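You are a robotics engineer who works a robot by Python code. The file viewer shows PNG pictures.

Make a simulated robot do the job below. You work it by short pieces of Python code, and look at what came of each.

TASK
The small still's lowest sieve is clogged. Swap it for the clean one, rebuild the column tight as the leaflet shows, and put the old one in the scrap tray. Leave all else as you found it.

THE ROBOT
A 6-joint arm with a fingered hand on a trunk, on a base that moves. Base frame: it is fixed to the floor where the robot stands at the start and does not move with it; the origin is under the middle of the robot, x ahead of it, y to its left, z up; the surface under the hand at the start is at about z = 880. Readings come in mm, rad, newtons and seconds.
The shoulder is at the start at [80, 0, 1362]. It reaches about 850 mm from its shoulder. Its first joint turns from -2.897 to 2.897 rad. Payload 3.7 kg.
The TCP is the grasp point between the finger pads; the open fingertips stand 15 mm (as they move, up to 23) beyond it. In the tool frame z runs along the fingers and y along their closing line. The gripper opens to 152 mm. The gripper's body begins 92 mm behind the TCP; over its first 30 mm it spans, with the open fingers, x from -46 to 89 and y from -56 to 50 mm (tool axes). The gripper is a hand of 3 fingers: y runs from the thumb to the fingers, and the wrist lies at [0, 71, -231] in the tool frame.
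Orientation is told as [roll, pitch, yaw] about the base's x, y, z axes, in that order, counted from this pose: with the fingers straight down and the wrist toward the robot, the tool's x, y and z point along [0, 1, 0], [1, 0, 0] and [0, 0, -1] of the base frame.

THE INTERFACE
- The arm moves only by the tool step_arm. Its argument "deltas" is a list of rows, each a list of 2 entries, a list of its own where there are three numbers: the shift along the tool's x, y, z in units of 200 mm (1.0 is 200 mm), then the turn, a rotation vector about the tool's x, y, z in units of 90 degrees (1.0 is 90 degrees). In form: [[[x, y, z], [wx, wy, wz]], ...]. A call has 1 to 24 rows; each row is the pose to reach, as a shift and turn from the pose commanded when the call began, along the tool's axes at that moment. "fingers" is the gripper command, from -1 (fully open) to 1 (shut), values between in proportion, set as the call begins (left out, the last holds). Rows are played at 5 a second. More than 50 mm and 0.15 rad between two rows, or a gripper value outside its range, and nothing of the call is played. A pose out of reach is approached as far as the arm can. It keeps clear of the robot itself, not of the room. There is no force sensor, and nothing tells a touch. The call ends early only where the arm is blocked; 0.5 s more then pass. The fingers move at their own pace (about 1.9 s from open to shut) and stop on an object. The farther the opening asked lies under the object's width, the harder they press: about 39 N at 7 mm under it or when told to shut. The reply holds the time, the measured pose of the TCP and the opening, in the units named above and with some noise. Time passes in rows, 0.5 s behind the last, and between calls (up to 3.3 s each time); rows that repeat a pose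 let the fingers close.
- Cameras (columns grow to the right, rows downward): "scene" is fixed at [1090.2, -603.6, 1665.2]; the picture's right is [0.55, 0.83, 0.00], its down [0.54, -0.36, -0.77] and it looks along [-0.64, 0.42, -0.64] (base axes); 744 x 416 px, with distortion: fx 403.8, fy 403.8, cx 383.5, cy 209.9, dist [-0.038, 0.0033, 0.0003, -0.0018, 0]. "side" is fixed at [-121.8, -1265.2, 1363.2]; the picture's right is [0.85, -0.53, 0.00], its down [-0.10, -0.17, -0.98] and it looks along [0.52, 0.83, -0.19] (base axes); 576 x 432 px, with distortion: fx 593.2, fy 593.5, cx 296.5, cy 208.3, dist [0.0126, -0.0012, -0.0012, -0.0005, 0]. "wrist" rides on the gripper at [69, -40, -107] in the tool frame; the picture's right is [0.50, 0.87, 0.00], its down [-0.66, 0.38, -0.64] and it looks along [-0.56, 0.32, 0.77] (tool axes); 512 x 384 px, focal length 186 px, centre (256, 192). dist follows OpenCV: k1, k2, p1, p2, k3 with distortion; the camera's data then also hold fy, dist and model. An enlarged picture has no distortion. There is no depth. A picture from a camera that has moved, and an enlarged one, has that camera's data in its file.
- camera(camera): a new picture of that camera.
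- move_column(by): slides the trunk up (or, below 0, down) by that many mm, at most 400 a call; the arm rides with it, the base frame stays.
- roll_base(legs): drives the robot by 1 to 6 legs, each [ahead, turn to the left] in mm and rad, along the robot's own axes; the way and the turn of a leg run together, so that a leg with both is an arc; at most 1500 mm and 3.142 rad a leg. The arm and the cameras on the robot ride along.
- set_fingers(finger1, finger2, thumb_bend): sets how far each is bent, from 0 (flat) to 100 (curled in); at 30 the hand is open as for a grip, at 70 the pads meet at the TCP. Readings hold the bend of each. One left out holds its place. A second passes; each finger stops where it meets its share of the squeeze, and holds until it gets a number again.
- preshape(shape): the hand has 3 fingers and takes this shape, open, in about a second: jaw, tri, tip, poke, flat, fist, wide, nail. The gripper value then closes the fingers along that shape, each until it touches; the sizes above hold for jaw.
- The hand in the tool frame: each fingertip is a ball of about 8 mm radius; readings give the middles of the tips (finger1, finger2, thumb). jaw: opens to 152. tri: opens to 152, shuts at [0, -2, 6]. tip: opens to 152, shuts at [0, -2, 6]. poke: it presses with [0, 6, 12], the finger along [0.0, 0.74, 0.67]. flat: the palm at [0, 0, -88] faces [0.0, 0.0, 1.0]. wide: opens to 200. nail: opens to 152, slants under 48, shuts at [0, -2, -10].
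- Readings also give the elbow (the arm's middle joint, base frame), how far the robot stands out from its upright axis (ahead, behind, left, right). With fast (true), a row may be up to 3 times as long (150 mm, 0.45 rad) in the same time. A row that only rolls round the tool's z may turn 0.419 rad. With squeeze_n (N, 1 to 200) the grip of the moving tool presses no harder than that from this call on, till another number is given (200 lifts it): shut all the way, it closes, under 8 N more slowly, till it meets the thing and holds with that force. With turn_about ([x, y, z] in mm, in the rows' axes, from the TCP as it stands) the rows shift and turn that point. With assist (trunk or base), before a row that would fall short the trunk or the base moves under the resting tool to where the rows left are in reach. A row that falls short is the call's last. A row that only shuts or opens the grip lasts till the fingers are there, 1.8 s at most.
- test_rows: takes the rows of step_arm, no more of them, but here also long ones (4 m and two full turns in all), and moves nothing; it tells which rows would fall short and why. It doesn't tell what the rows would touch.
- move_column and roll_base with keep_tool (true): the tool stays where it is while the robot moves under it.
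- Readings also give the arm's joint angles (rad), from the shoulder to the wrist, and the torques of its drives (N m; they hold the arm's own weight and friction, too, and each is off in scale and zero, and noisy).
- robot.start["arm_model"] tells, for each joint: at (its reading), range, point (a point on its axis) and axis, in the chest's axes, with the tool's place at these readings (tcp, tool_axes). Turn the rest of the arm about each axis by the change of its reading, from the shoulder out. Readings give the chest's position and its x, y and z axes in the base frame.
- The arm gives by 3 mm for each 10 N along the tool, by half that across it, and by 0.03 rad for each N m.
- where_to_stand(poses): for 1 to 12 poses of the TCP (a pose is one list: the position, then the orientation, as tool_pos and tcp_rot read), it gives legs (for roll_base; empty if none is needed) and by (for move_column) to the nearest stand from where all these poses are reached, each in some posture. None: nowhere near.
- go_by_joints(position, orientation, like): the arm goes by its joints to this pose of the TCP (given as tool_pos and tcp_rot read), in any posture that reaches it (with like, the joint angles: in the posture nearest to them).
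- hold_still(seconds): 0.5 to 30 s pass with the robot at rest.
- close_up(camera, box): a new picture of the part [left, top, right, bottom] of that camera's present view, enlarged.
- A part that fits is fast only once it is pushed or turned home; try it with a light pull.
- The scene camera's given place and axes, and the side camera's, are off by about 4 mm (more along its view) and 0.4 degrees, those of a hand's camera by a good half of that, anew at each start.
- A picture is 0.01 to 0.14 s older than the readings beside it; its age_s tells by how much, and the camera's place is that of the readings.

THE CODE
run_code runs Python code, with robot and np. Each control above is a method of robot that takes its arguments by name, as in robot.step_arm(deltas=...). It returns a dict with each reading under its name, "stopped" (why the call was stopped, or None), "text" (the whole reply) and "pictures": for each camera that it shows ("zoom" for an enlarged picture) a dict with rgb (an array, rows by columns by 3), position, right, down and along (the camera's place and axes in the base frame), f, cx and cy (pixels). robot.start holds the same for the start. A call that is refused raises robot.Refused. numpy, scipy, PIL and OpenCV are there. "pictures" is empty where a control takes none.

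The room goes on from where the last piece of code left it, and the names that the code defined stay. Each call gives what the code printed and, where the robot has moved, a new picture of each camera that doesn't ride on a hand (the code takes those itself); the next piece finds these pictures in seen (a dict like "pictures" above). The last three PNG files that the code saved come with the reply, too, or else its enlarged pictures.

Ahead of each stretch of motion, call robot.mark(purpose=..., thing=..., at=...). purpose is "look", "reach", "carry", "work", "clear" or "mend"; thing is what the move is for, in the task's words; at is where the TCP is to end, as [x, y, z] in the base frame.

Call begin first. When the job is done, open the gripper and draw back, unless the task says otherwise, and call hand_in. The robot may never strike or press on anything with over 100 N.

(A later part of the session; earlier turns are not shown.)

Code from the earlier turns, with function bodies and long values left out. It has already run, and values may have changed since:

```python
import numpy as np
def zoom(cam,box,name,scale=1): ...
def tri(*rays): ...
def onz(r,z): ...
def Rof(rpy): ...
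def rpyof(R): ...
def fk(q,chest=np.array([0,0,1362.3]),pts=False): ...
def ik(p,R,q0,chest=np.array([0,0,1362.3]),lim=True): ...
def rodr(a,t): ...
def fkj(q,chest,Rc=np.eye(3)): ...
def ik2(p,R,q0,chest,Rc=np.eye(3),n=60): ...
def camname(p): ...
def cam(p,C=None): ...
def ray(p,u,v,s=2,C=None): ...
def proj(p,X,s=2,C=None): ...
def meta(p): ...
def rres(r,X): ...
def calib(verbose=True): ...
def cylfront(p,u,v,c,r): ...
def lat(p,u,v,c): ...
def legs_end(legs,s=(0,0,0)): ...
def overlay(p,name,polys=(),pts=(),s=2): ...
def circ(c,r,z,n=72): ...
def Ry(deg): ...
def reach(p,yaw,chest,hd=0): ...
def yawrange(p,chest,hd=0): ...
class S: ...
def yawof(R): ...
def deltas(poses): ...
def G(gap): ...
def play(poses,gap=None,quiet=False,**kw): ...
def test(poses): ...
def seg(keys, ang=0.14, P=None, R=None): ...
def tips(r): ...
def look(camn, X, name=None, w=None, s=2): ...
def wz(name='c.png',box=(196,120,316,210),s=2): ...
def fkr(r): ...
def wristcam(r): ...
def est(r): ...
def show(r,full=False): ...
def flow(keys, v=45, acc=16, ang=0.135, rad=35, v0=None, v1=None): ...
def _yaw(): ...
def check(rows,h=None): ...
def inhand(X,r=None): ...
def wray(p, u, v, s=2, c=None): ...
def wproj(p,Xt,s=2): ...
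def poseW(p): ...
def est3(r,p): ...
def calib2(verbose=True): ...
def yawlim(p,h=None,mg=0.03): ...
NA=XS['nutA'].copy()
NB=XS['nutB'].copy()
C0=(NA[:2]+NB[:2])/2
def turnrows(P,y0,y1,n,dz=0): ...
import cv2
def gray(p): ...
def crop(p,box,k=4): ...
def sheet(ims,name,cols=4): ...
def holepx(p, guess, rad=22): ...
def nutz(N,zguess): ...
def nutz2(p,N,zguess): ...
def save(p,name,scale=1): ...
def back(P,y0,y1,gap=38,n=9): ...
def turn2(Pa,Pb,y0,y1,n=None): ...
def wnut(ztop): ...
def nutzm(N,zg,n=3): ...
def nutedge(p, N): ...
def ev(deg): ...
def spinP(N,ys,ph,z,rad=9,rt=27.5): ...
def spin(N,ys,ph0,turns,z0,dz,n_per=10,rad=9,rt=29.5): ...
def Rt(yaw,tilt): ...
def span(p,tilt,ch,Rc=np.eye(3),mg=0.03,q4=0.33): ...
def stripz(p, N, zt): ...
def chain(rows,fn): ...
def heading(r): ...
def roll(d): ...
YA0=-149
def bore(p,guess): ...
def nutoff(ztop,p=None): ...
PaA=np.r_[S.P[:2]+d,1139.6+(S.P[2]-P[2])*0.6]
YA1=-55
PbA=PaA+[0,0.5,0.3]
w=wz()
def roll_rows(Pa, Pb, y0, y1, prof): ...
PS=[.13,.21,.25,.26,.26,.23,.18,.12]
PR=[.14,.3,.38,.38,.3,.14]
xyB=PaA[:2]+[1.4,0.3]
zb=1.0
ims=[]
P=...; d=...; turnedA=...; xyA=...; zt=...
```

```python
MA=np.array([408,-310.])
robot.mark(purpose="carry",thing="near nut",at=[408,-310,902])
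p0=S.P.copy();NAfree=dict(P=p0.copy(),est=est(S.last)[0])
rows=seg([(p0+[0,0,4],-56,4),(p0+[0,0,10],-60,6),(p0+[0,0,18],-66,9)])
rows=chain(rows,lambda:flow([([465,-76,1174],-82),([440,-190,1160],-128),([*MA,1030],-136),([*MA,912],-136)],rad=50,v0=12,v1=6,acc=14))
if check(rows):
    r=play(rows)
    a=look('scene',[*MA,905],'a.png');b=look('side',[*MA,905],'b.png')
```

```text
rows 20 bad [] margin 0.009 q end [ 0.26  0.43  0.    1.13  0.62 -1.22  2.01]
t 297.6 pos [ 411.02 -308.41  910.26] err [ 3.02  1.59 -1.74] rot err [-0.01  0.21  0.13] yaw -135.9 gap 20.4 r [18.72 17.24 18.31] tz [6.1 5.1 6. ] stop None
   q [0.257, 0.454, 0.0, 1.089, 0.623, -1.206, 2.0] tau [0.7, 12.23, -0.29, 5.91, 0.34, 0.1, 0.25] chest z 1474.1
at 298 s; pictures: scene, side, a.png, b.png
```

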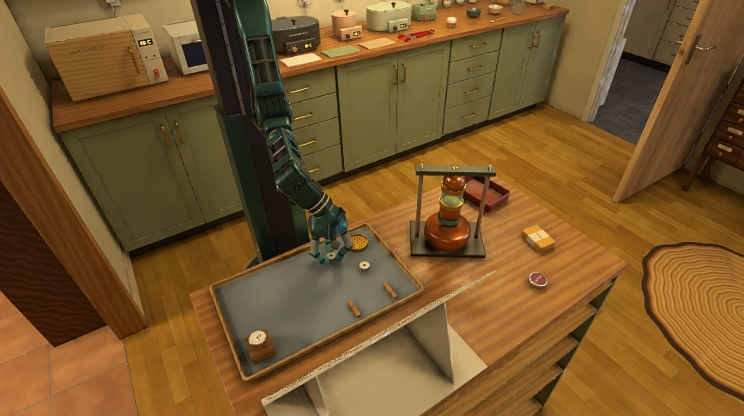

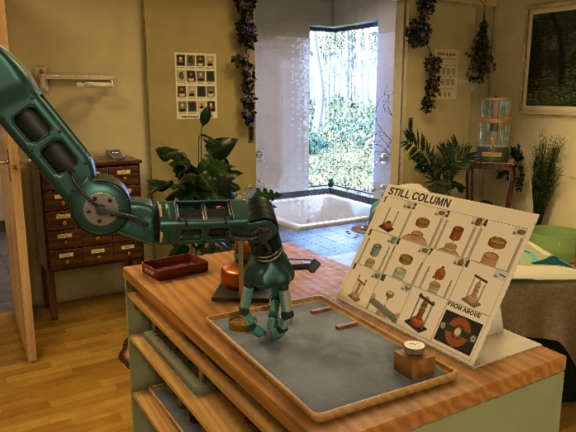

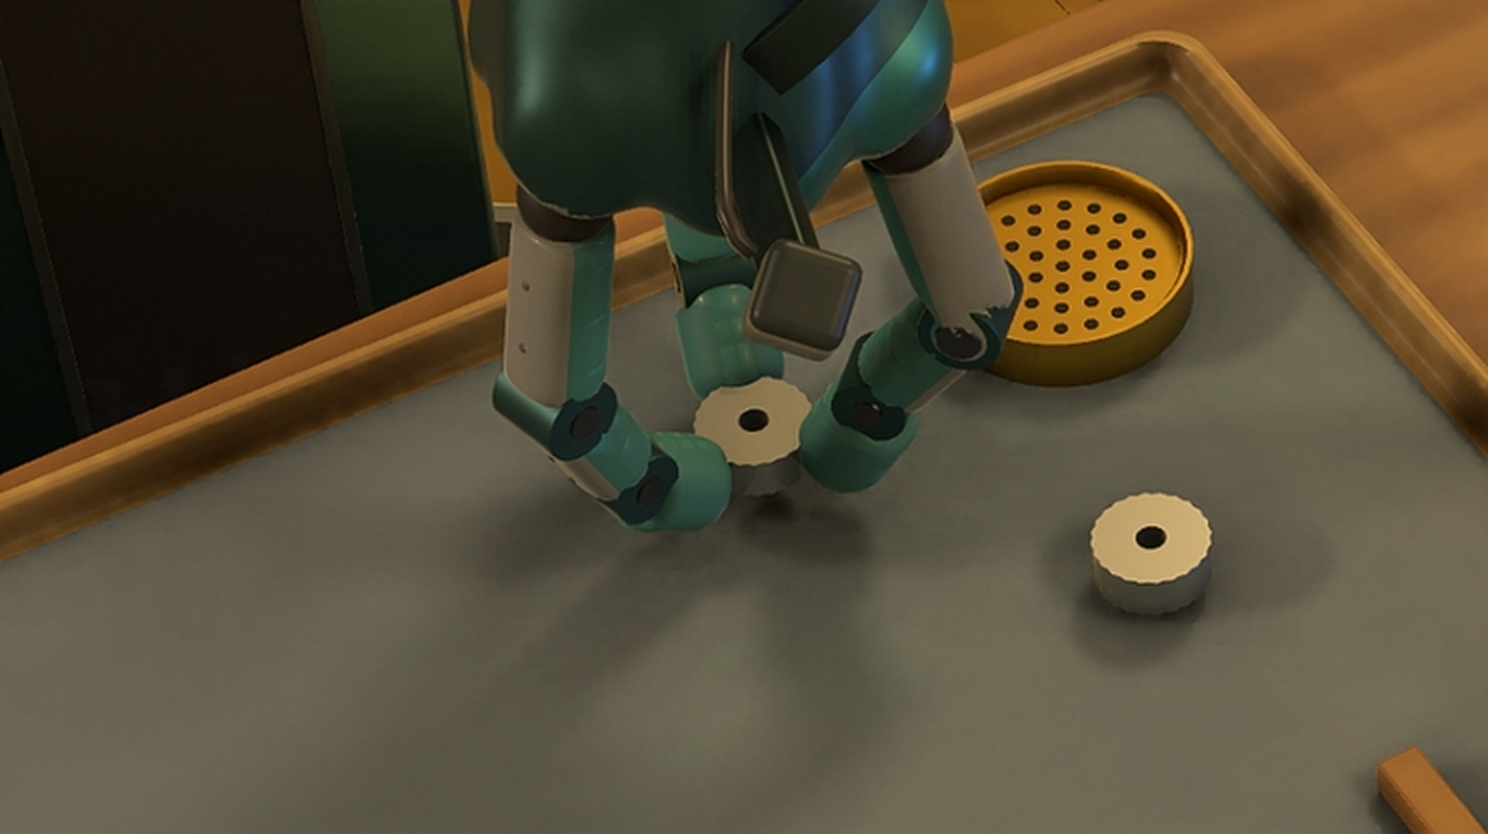

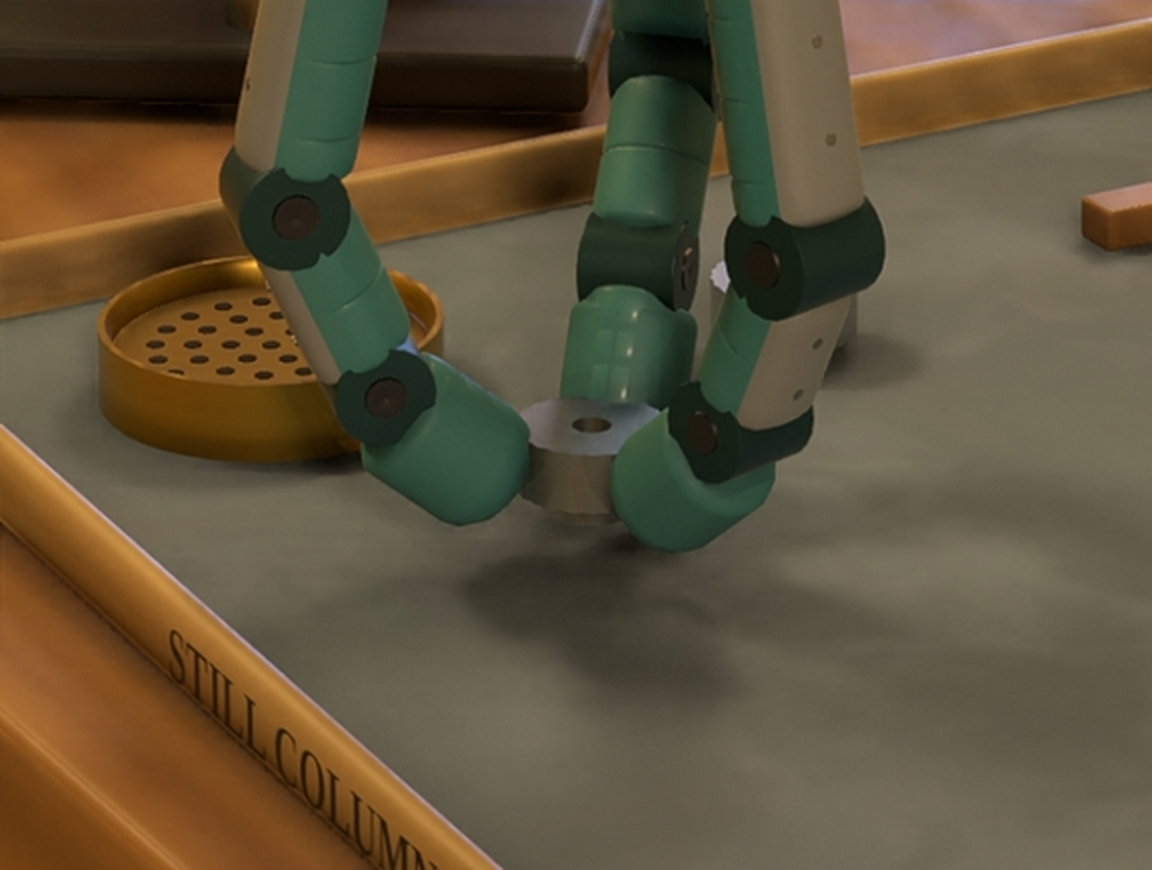

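```python
X,e=tri(ray(a,753,420),ray(b,591,425));print(X,e,inhand(X))
dz=X[2]-898.3
r=play(seg([(S.P+[0,0,-dz*0.6],None,7),(S.P+[0,0,-dz],None,3)]))
NAmat=dict(P=S.P.copy(),est=est(r)[0],xy=X[:2].copy())
robot.mark(purpose="clear",thing="near nut",at=[408,-310,960])
r=play([(S.P,S.R)],gap=38,quiet=True)
AZ=np.degrees(np.arctan2(*(NB-NA)[1::-1]));YY=AZ-150;print(AZ,YY)
PY=C0-6.6*ev(YY+60)
robot.mark(purpose="reach",thing="yoke",at=[*map(float,PY),1124])
S.P=est(r)[0]
rows=flow([([411,-308,985],-136),([395,-200,1160],-135),([PY[0]-135,PY[1]-1.6,1165],YY)],rad=60,acc=14)
if check(rows):
    r=play(rows)
    r=roll(135)
    a=look('scene',[*C0,1125],'a.png');b=look('side',[*C0,1125],'b.png');w=wz(box=(140,60,372,234))
```

```text
[ 411.21 -309.44  906.07] [0.03, 0.03] [0.89 0.56 4.19]
t 298.7 pos [ 410.92 -308.41  902.11] err [ 2.92  1.59 -2.13] rot err [0.05 0.27 0.15] yaw -135.9 gap 20.4 r [18.72 17.24 18.31] tz [6.1 5.1 6. ] stop None
   q [0.257, 0.459, 0.0, 1.049, 0.632, -1.18, 1.979] tau [0.04, 12.42, -1.21, 5.85, 0.29, 0.33, 0.12] chest z 1474.1
54.2473331449861 -95.7526668550139
rows 15 bad [] margin 0.111 q end [-0.37  0.73  0.    1.59  0.64 -1.88  2.39]
t 303.2 pos [ 373.64   -5.23 1164.69] err [-1.96 -1.35 -0.31] rot err [-0.09  0.14  0.18] yaw -95.6 gap 37.0 r [27.44 27.03 27.21] tz [6.1 6.  5.5] stop None
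   q [-0.374, 0.726, 0.0, 1.595, 0.641, -1.881, 2.395] tau [1.04, 15.06, -0.24, 4.56, 0.32, 0.47, 0.12] chest z 1474.1
t 305.0 pos [ 512.49   -3.29 1163.35] err [ 0.43  0.31 -0.02] rot err [-0.06  0.35  0.06] yaw -95.7 gap 37.0 r [27.44 27.03 27.21] tz [6.1 6.  5.5] stop None
   q [-0.372, 0.724, 0.0, 1.593, 0.642, -1.88, 2.395] tau [1.0, 15.33, -0.69, 4.25, 0.23, 0.51, 0.06] chest z 1474.7
[-9.0, -252.9, 0.011] [-7.0, -249.7, 1474.7] 0.6933144254332311
at 305 s; pictures: scene, side, a.png, b.png, c.png
```

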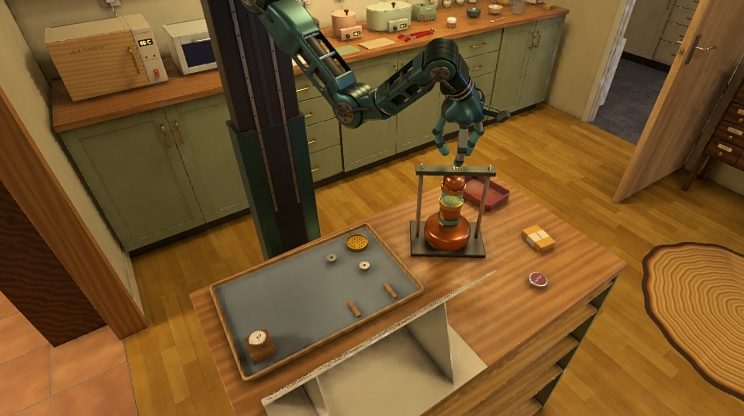

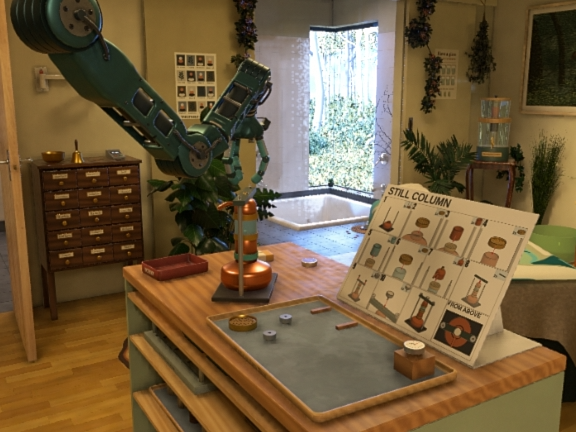

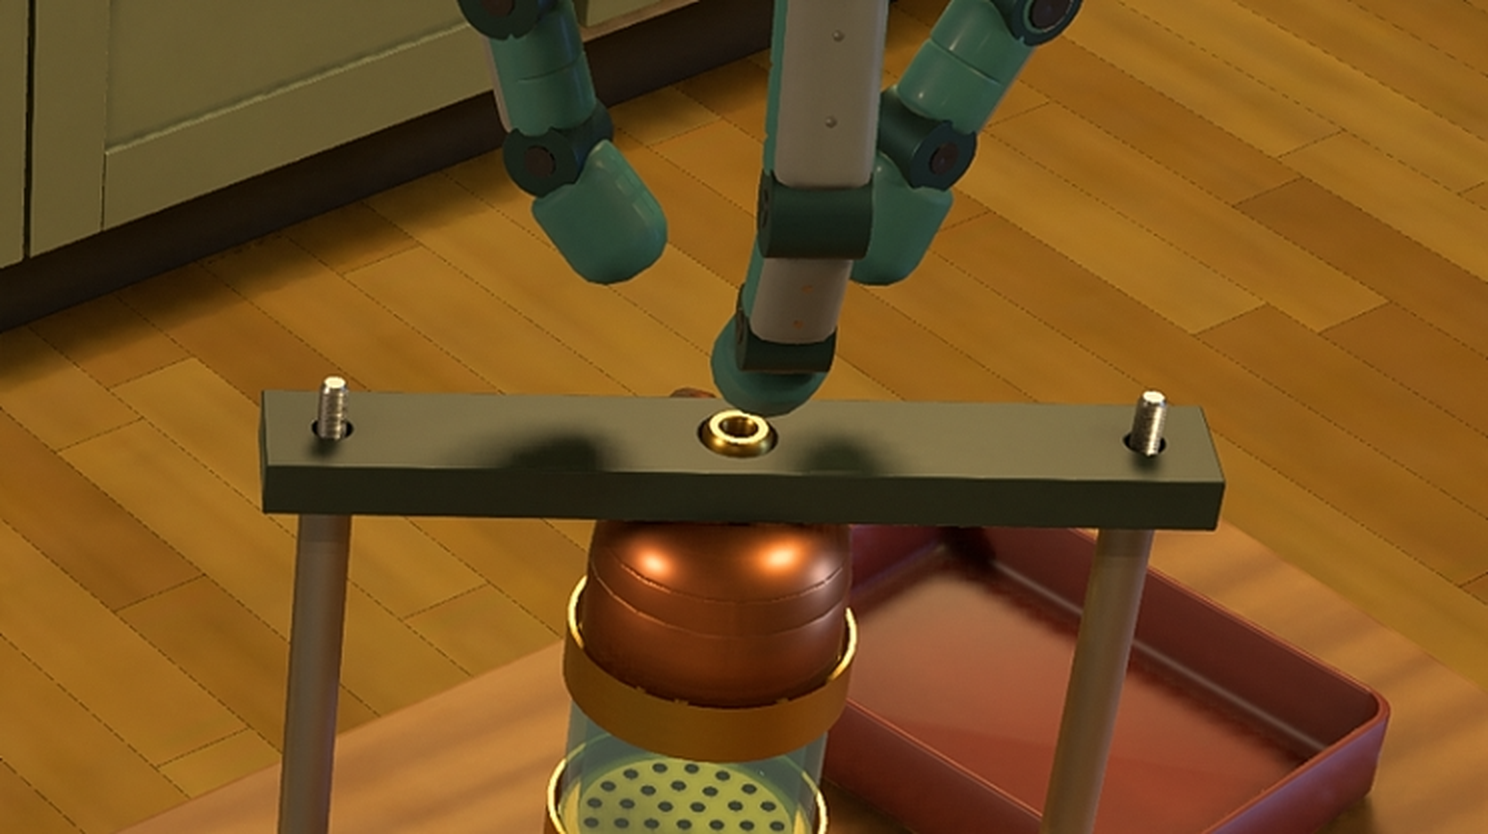

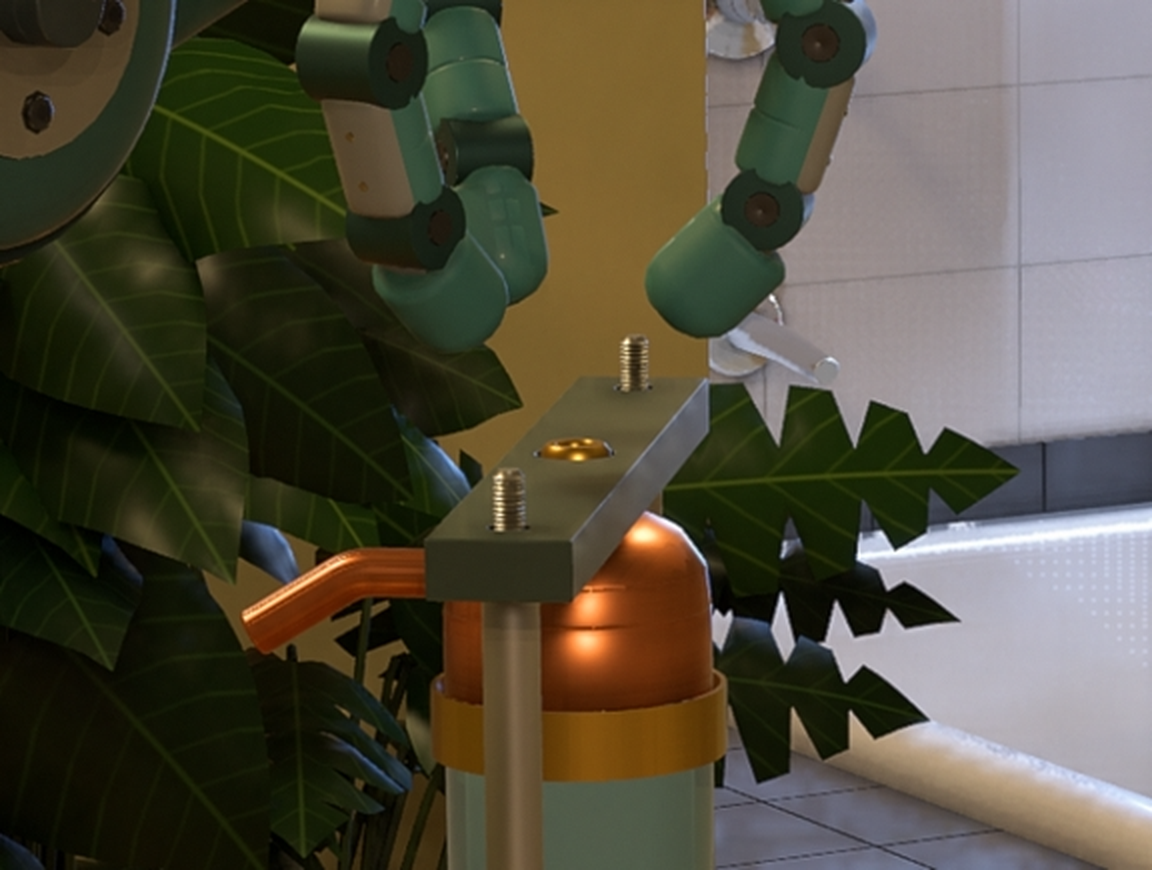

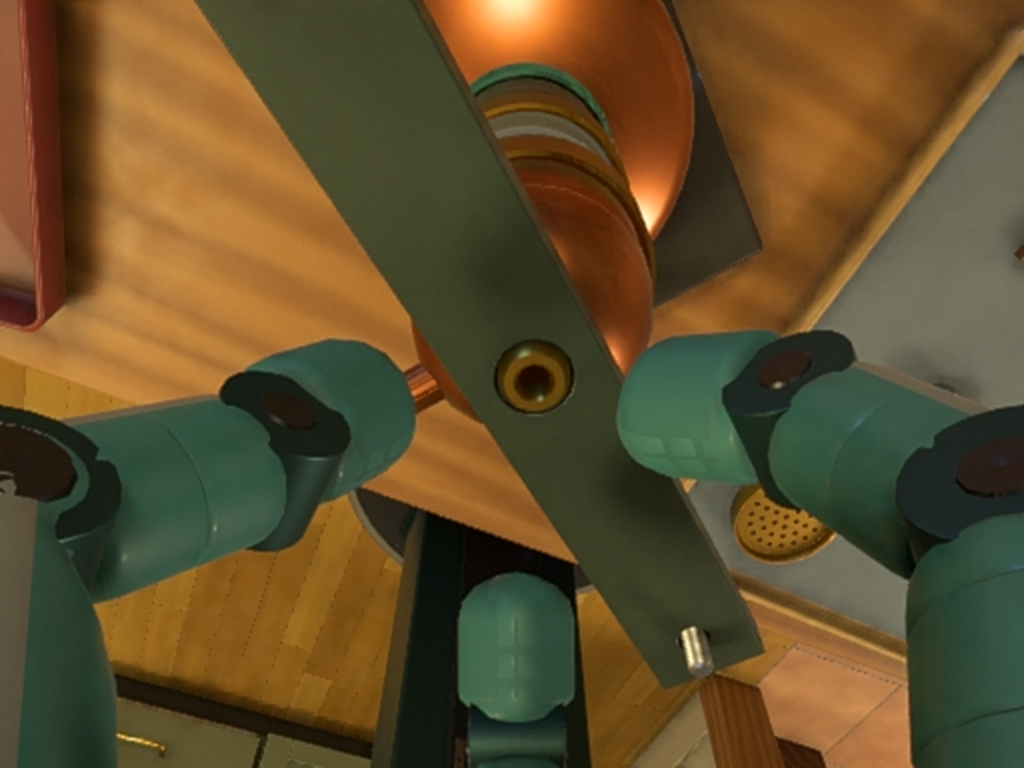

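```python
SA,_=tri(ray(a,334,383),ray(b,508,471));SB,_=tri(ray(a,1153,398),ray(b,634,338));print('studs',SA,SB,'boss',tri(ray(a,738,427),ray(b,574,444)))
P,R=est3(S.last,w);print('boss by wrist',P+R@onz(wray(w,533,381),P[2]-1123.2))
r=play(seg([([*PY,1150],YY,5),([*PY,1134],YY,9),([*PY,1123.8],YY,5)]),gap=78)
a=look('scene',[*C0,1125],'a.png',s=1.5);b=look('side',[*C0,1125],'b.png',s=1.5);w=wz(box=(140,60,372,234))
P,R=est3(S.last,w);print(P)
```

```text
studs [ 468.01  -72.58 1131.88] [ 563.79   60.62 1131.77] boss (array([ 515.78,   -5.76, 1122.97]), [0.09, 0.09])
boss by wrist [ 516.54   -5.8  1123.17]
t 306.9 pos [ 508.23   -2.45 1125.14] err [-2.37 -0.18  1.34] rot err [-0.08  0.25  0.07] yaw -95.7 gap 76.2 r [47.38 46.38 47.2 ] tz [5.7 6.6 6. ] stop None
   q [-0.375, 0.66, 0.0, 1.555, 0.623, -1.796, 2.334] tau [0.27, 14.69, -0.74, 5.05, 0.22, 0.53, 0.07] chest z 1474.5
[ 507.9    -2.17 1124.93]
at 307 s; pictures: scene, side, a.png, b.png, c.png
```

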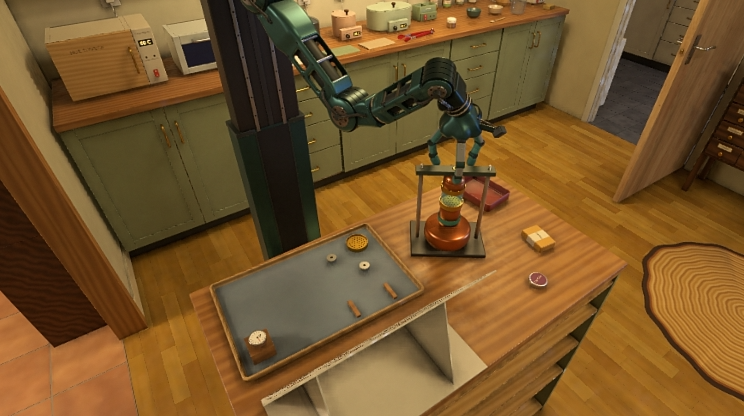

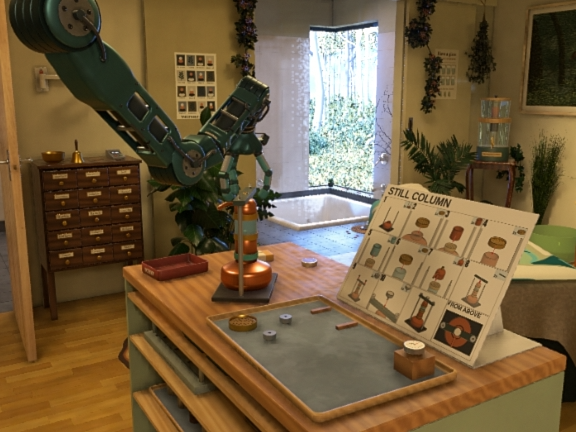

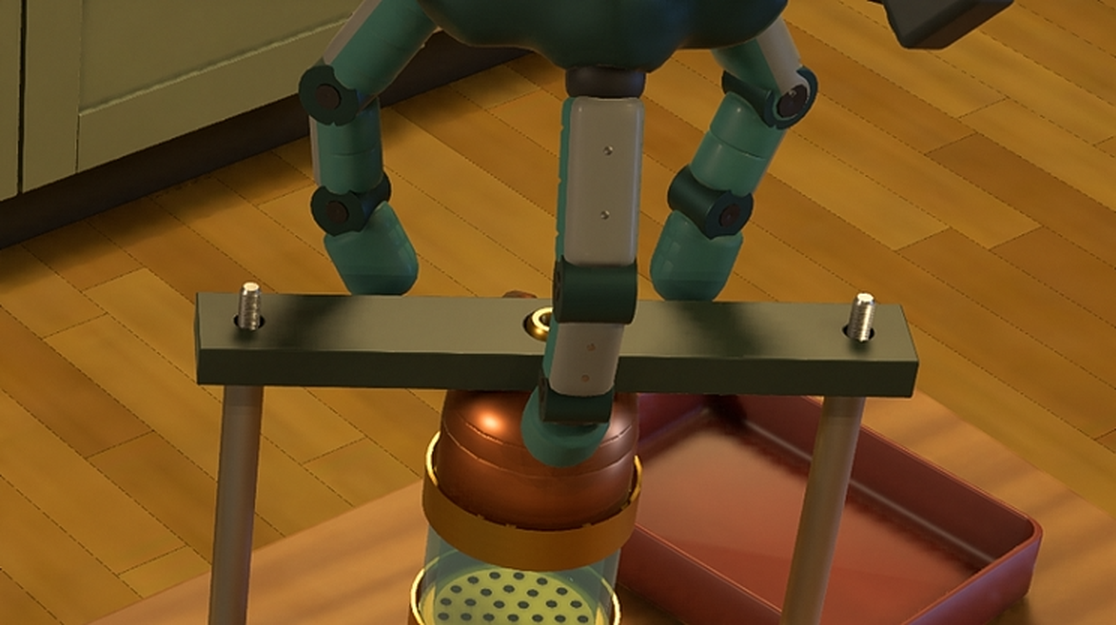

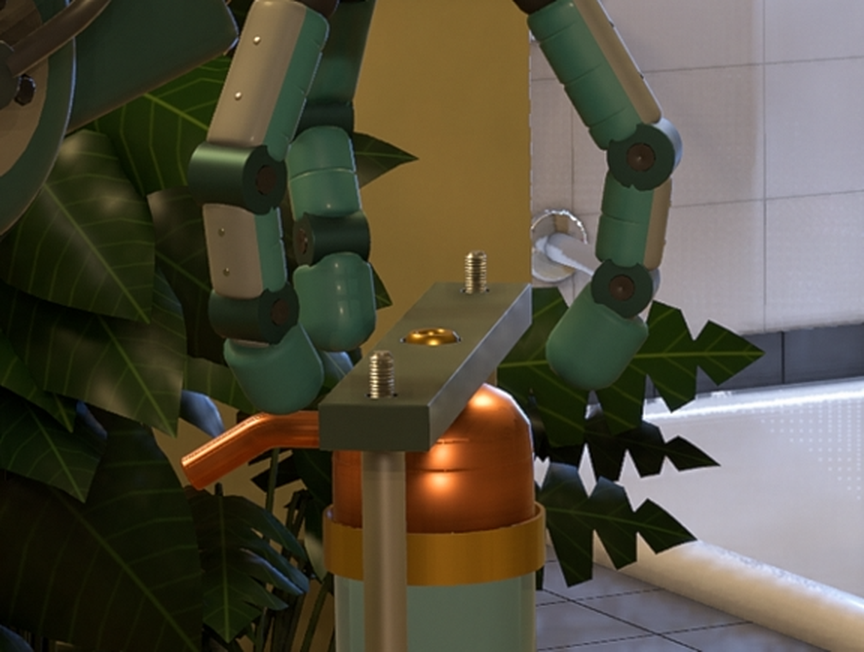

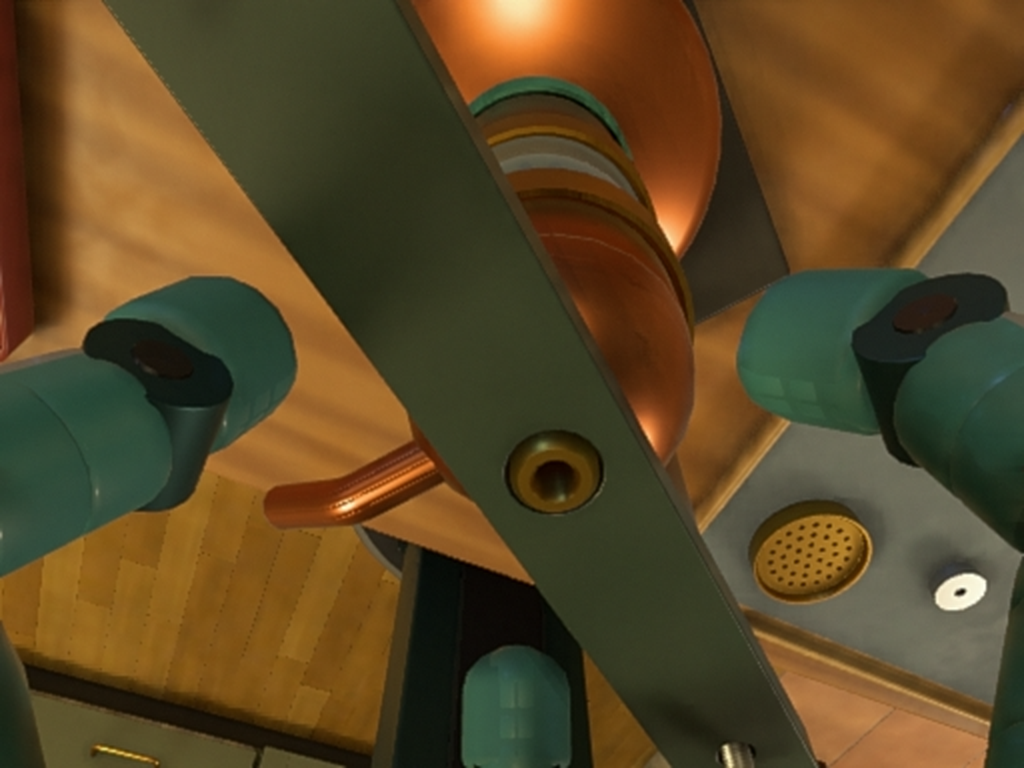

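```python
S.P=P.copy()
tg=np.r_[PY,1123.5]
r=play([(tg,Ry(YY)),(tg,Ry(YY))],gap=0,squeeze_n=25)
YK=dict(P=S.P.copy(),R=S.R.copy(),est=est(r))
a=look('scene',[*C0,1125],'a.png',s=1.5);b=look('side',[*C0,1125],'b.png',s=1.5);w=wz(box=(140,60,372,234))
```

```text
t 307.8 pos [ 511.46   -1.57 1123.54] err [0.86 0.7  0.04] rot err [-0.04  0.07  0.09] yaw -95.7 gap 53.4 r [37.36 35.88 36.6 ] tz [7.2 7.  6.6] stop None
   q [-0.374, 0.665, 0.0, 1.539, 0.621, -1.785, 2.325] tau [0.28, 14.54, -0.72, 5.4, 0.24, 0.35, 0.14] chest z 1474.5
at 308 s; pictures: scene, side, a.png, b.png, c.png
```

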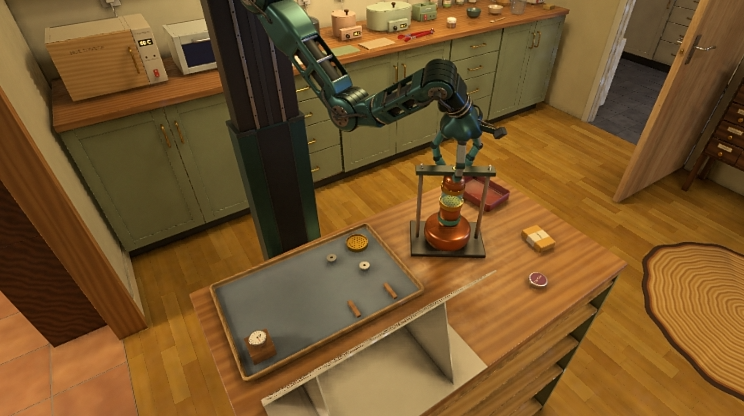

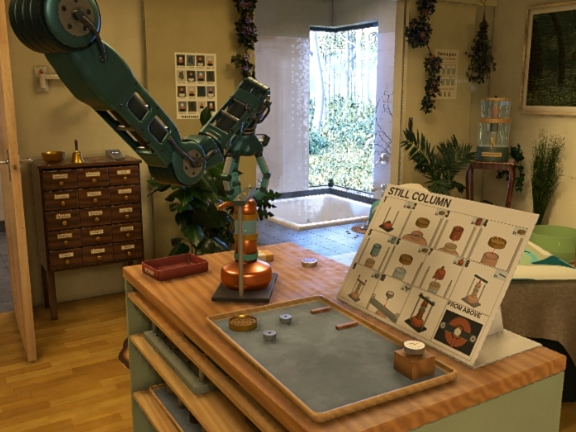

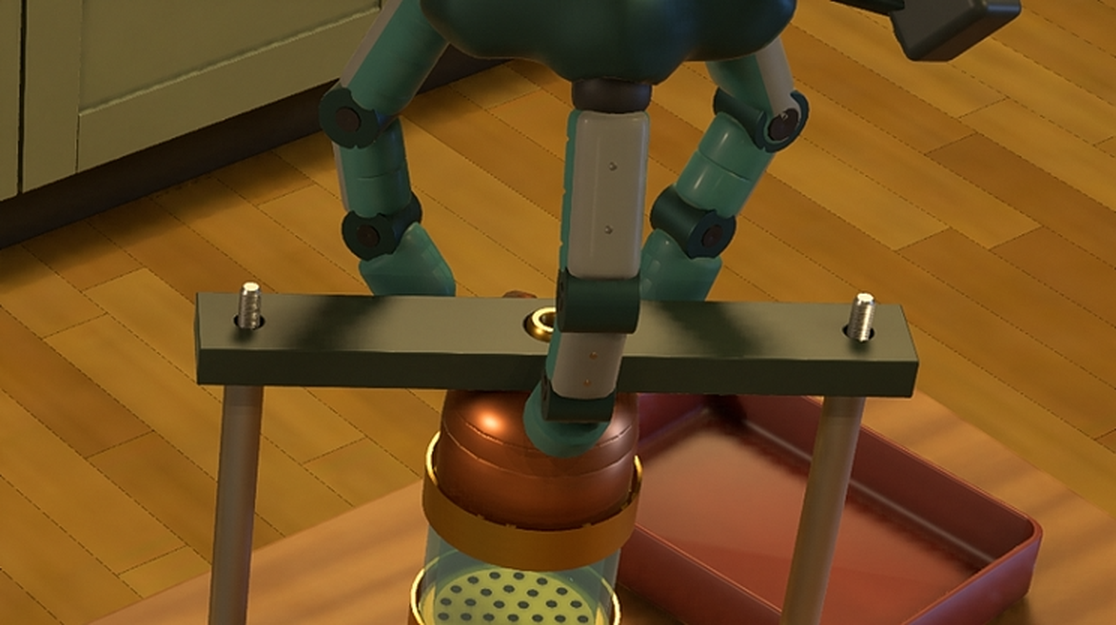

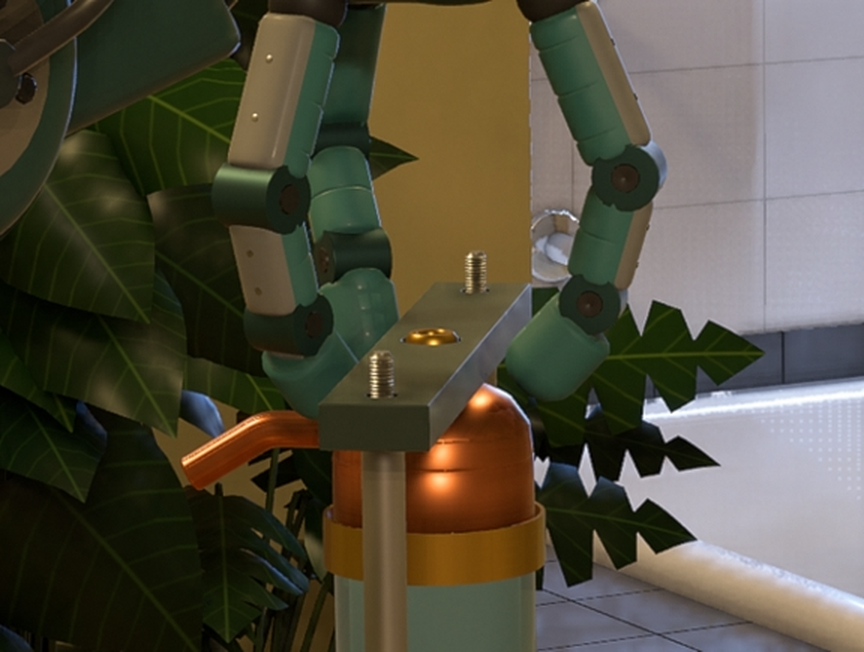

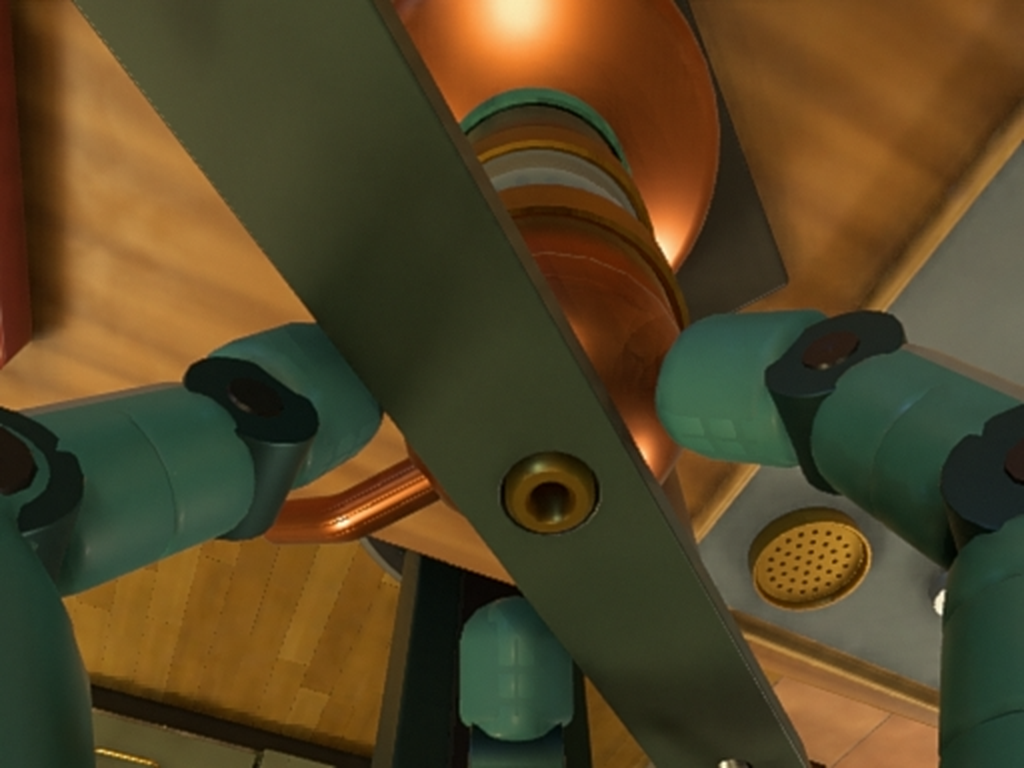

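```python
r=play([(S.P,S.R)],gap=0,squeeze_n=25)
YK=dict(P=S.P.copy(),R=S.R.copy(),est=est(r))
a=look('scene',[*C0,1125],'a.png',s=1.5);b=look('side',[*C0,1125],'b.png',s=1.5);w=wz(box=(140,60,372,234));w_yk0=w
```

```text
t 308.7 pos [ 509.7    -2.48 1123.79] err [-0.9  -0.21  0.29] rot err [-0.09  0.18  0.07] yaw -95.7 gap 37.1 r [28.92 25.5  29.7 ] tz [6.3 7.  7.5] stop None
   q [-0.375, 0.663, 0.0, 1.539, 0.621, -1.785, 2.327] tau [1.16, 14.77, -0.72, 6.01, -0.01, 0.84, -0.08] chest z 1474.8
at 309 s; pictures: scene, side, a.png, b.png, c.png
```

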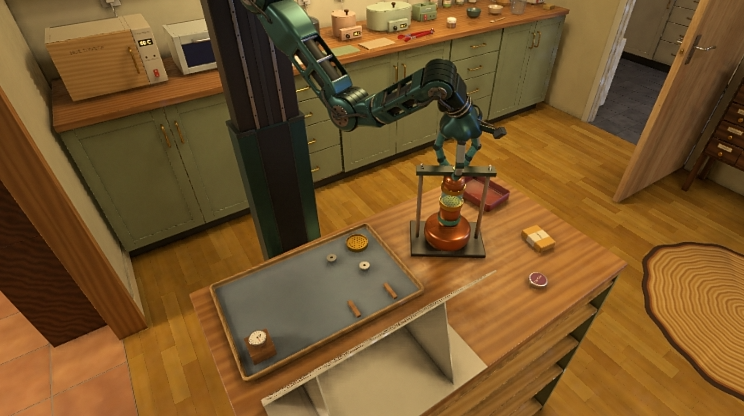

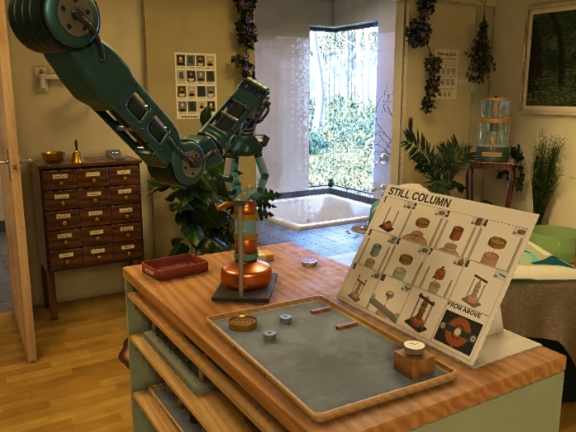

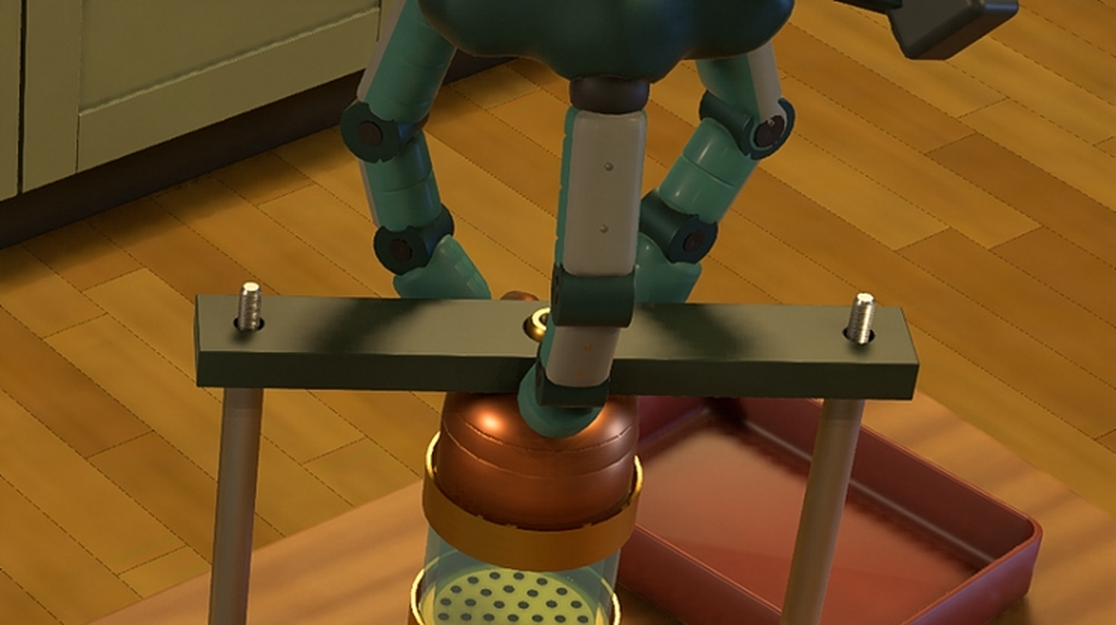

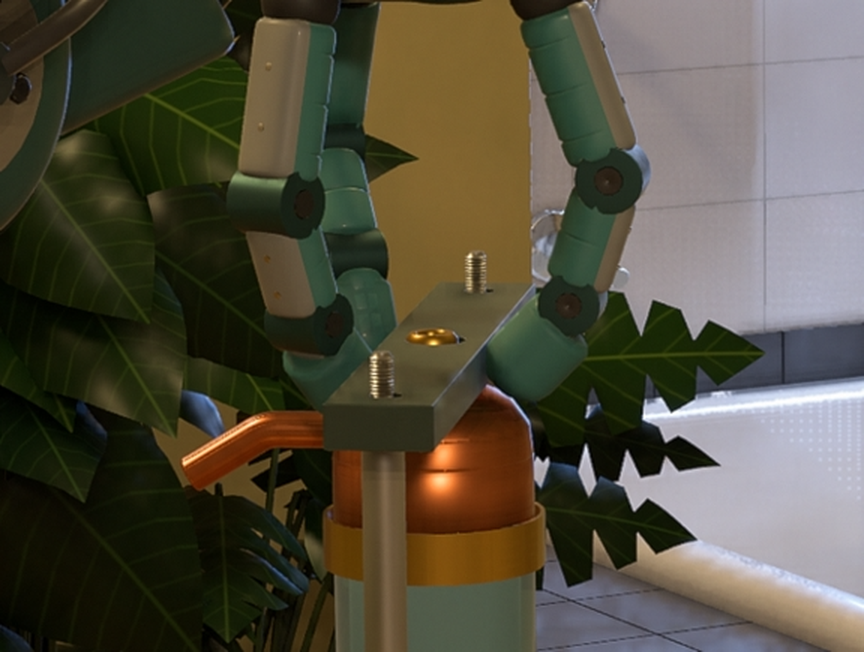

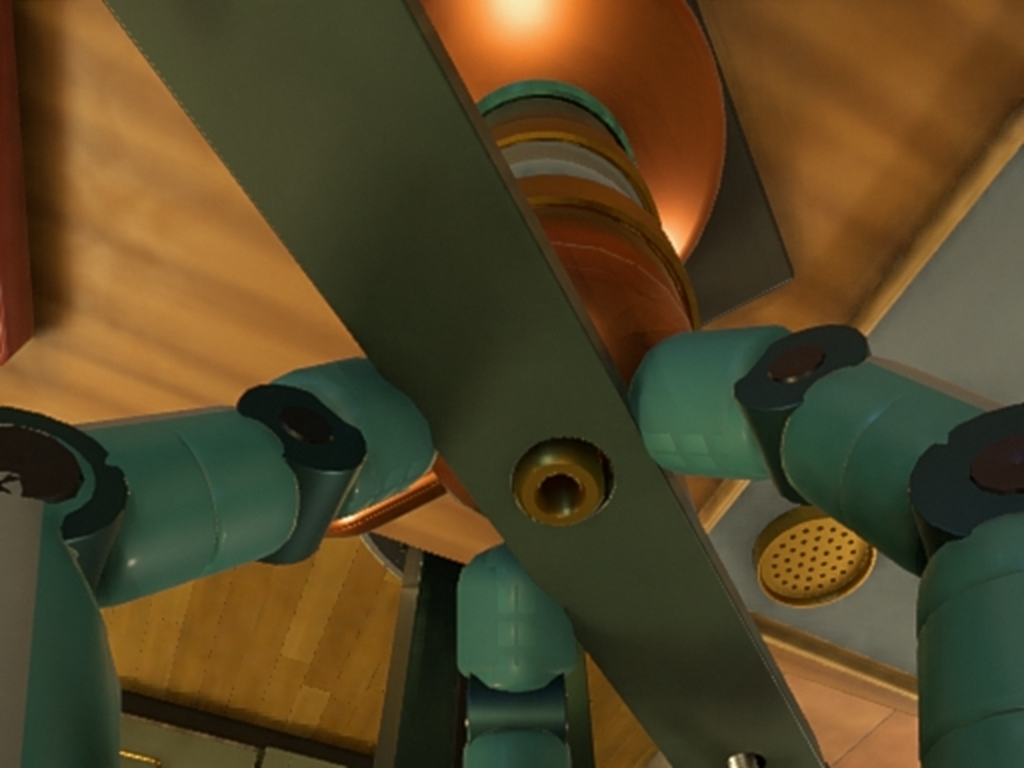

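```python
robot.mark(purpose="carry",thing="yoke",at=[566,-288,906])
p0=S.P+np.r_[2.2*ev(144),0]
r=play(seg([(p0+[0,0,2],None,4),(p0+[0,0,14],None,4),(p0+[0,0,34],None,7)]))
a=look('scene',[*C0,1140],'a.png');b=look('side',[*C0,1140],'b.png');w=wz(box=(140,60,372,234))
```

```text
t 311.3 pos [ 509.52    0.11 1156.86] err [ 0.7   1.1  -0.64] rot err [-0.03  0.1   0.17] yaw -95.6 gap 30.6 r [33.77  9.38 10.9 ] tz [ 7.1  2.5 -1.1] stop None
   q [-0.379, 0.714, 0.0, 1.585, 0.635, -1.861, 2.384] tau [1.04, 15.72, -0.25, 4.84, 0.32, 0.41, 0.1] chest z 1474.9
at 311 s; pictures: scene, side, a.png, b.png, c.png
```

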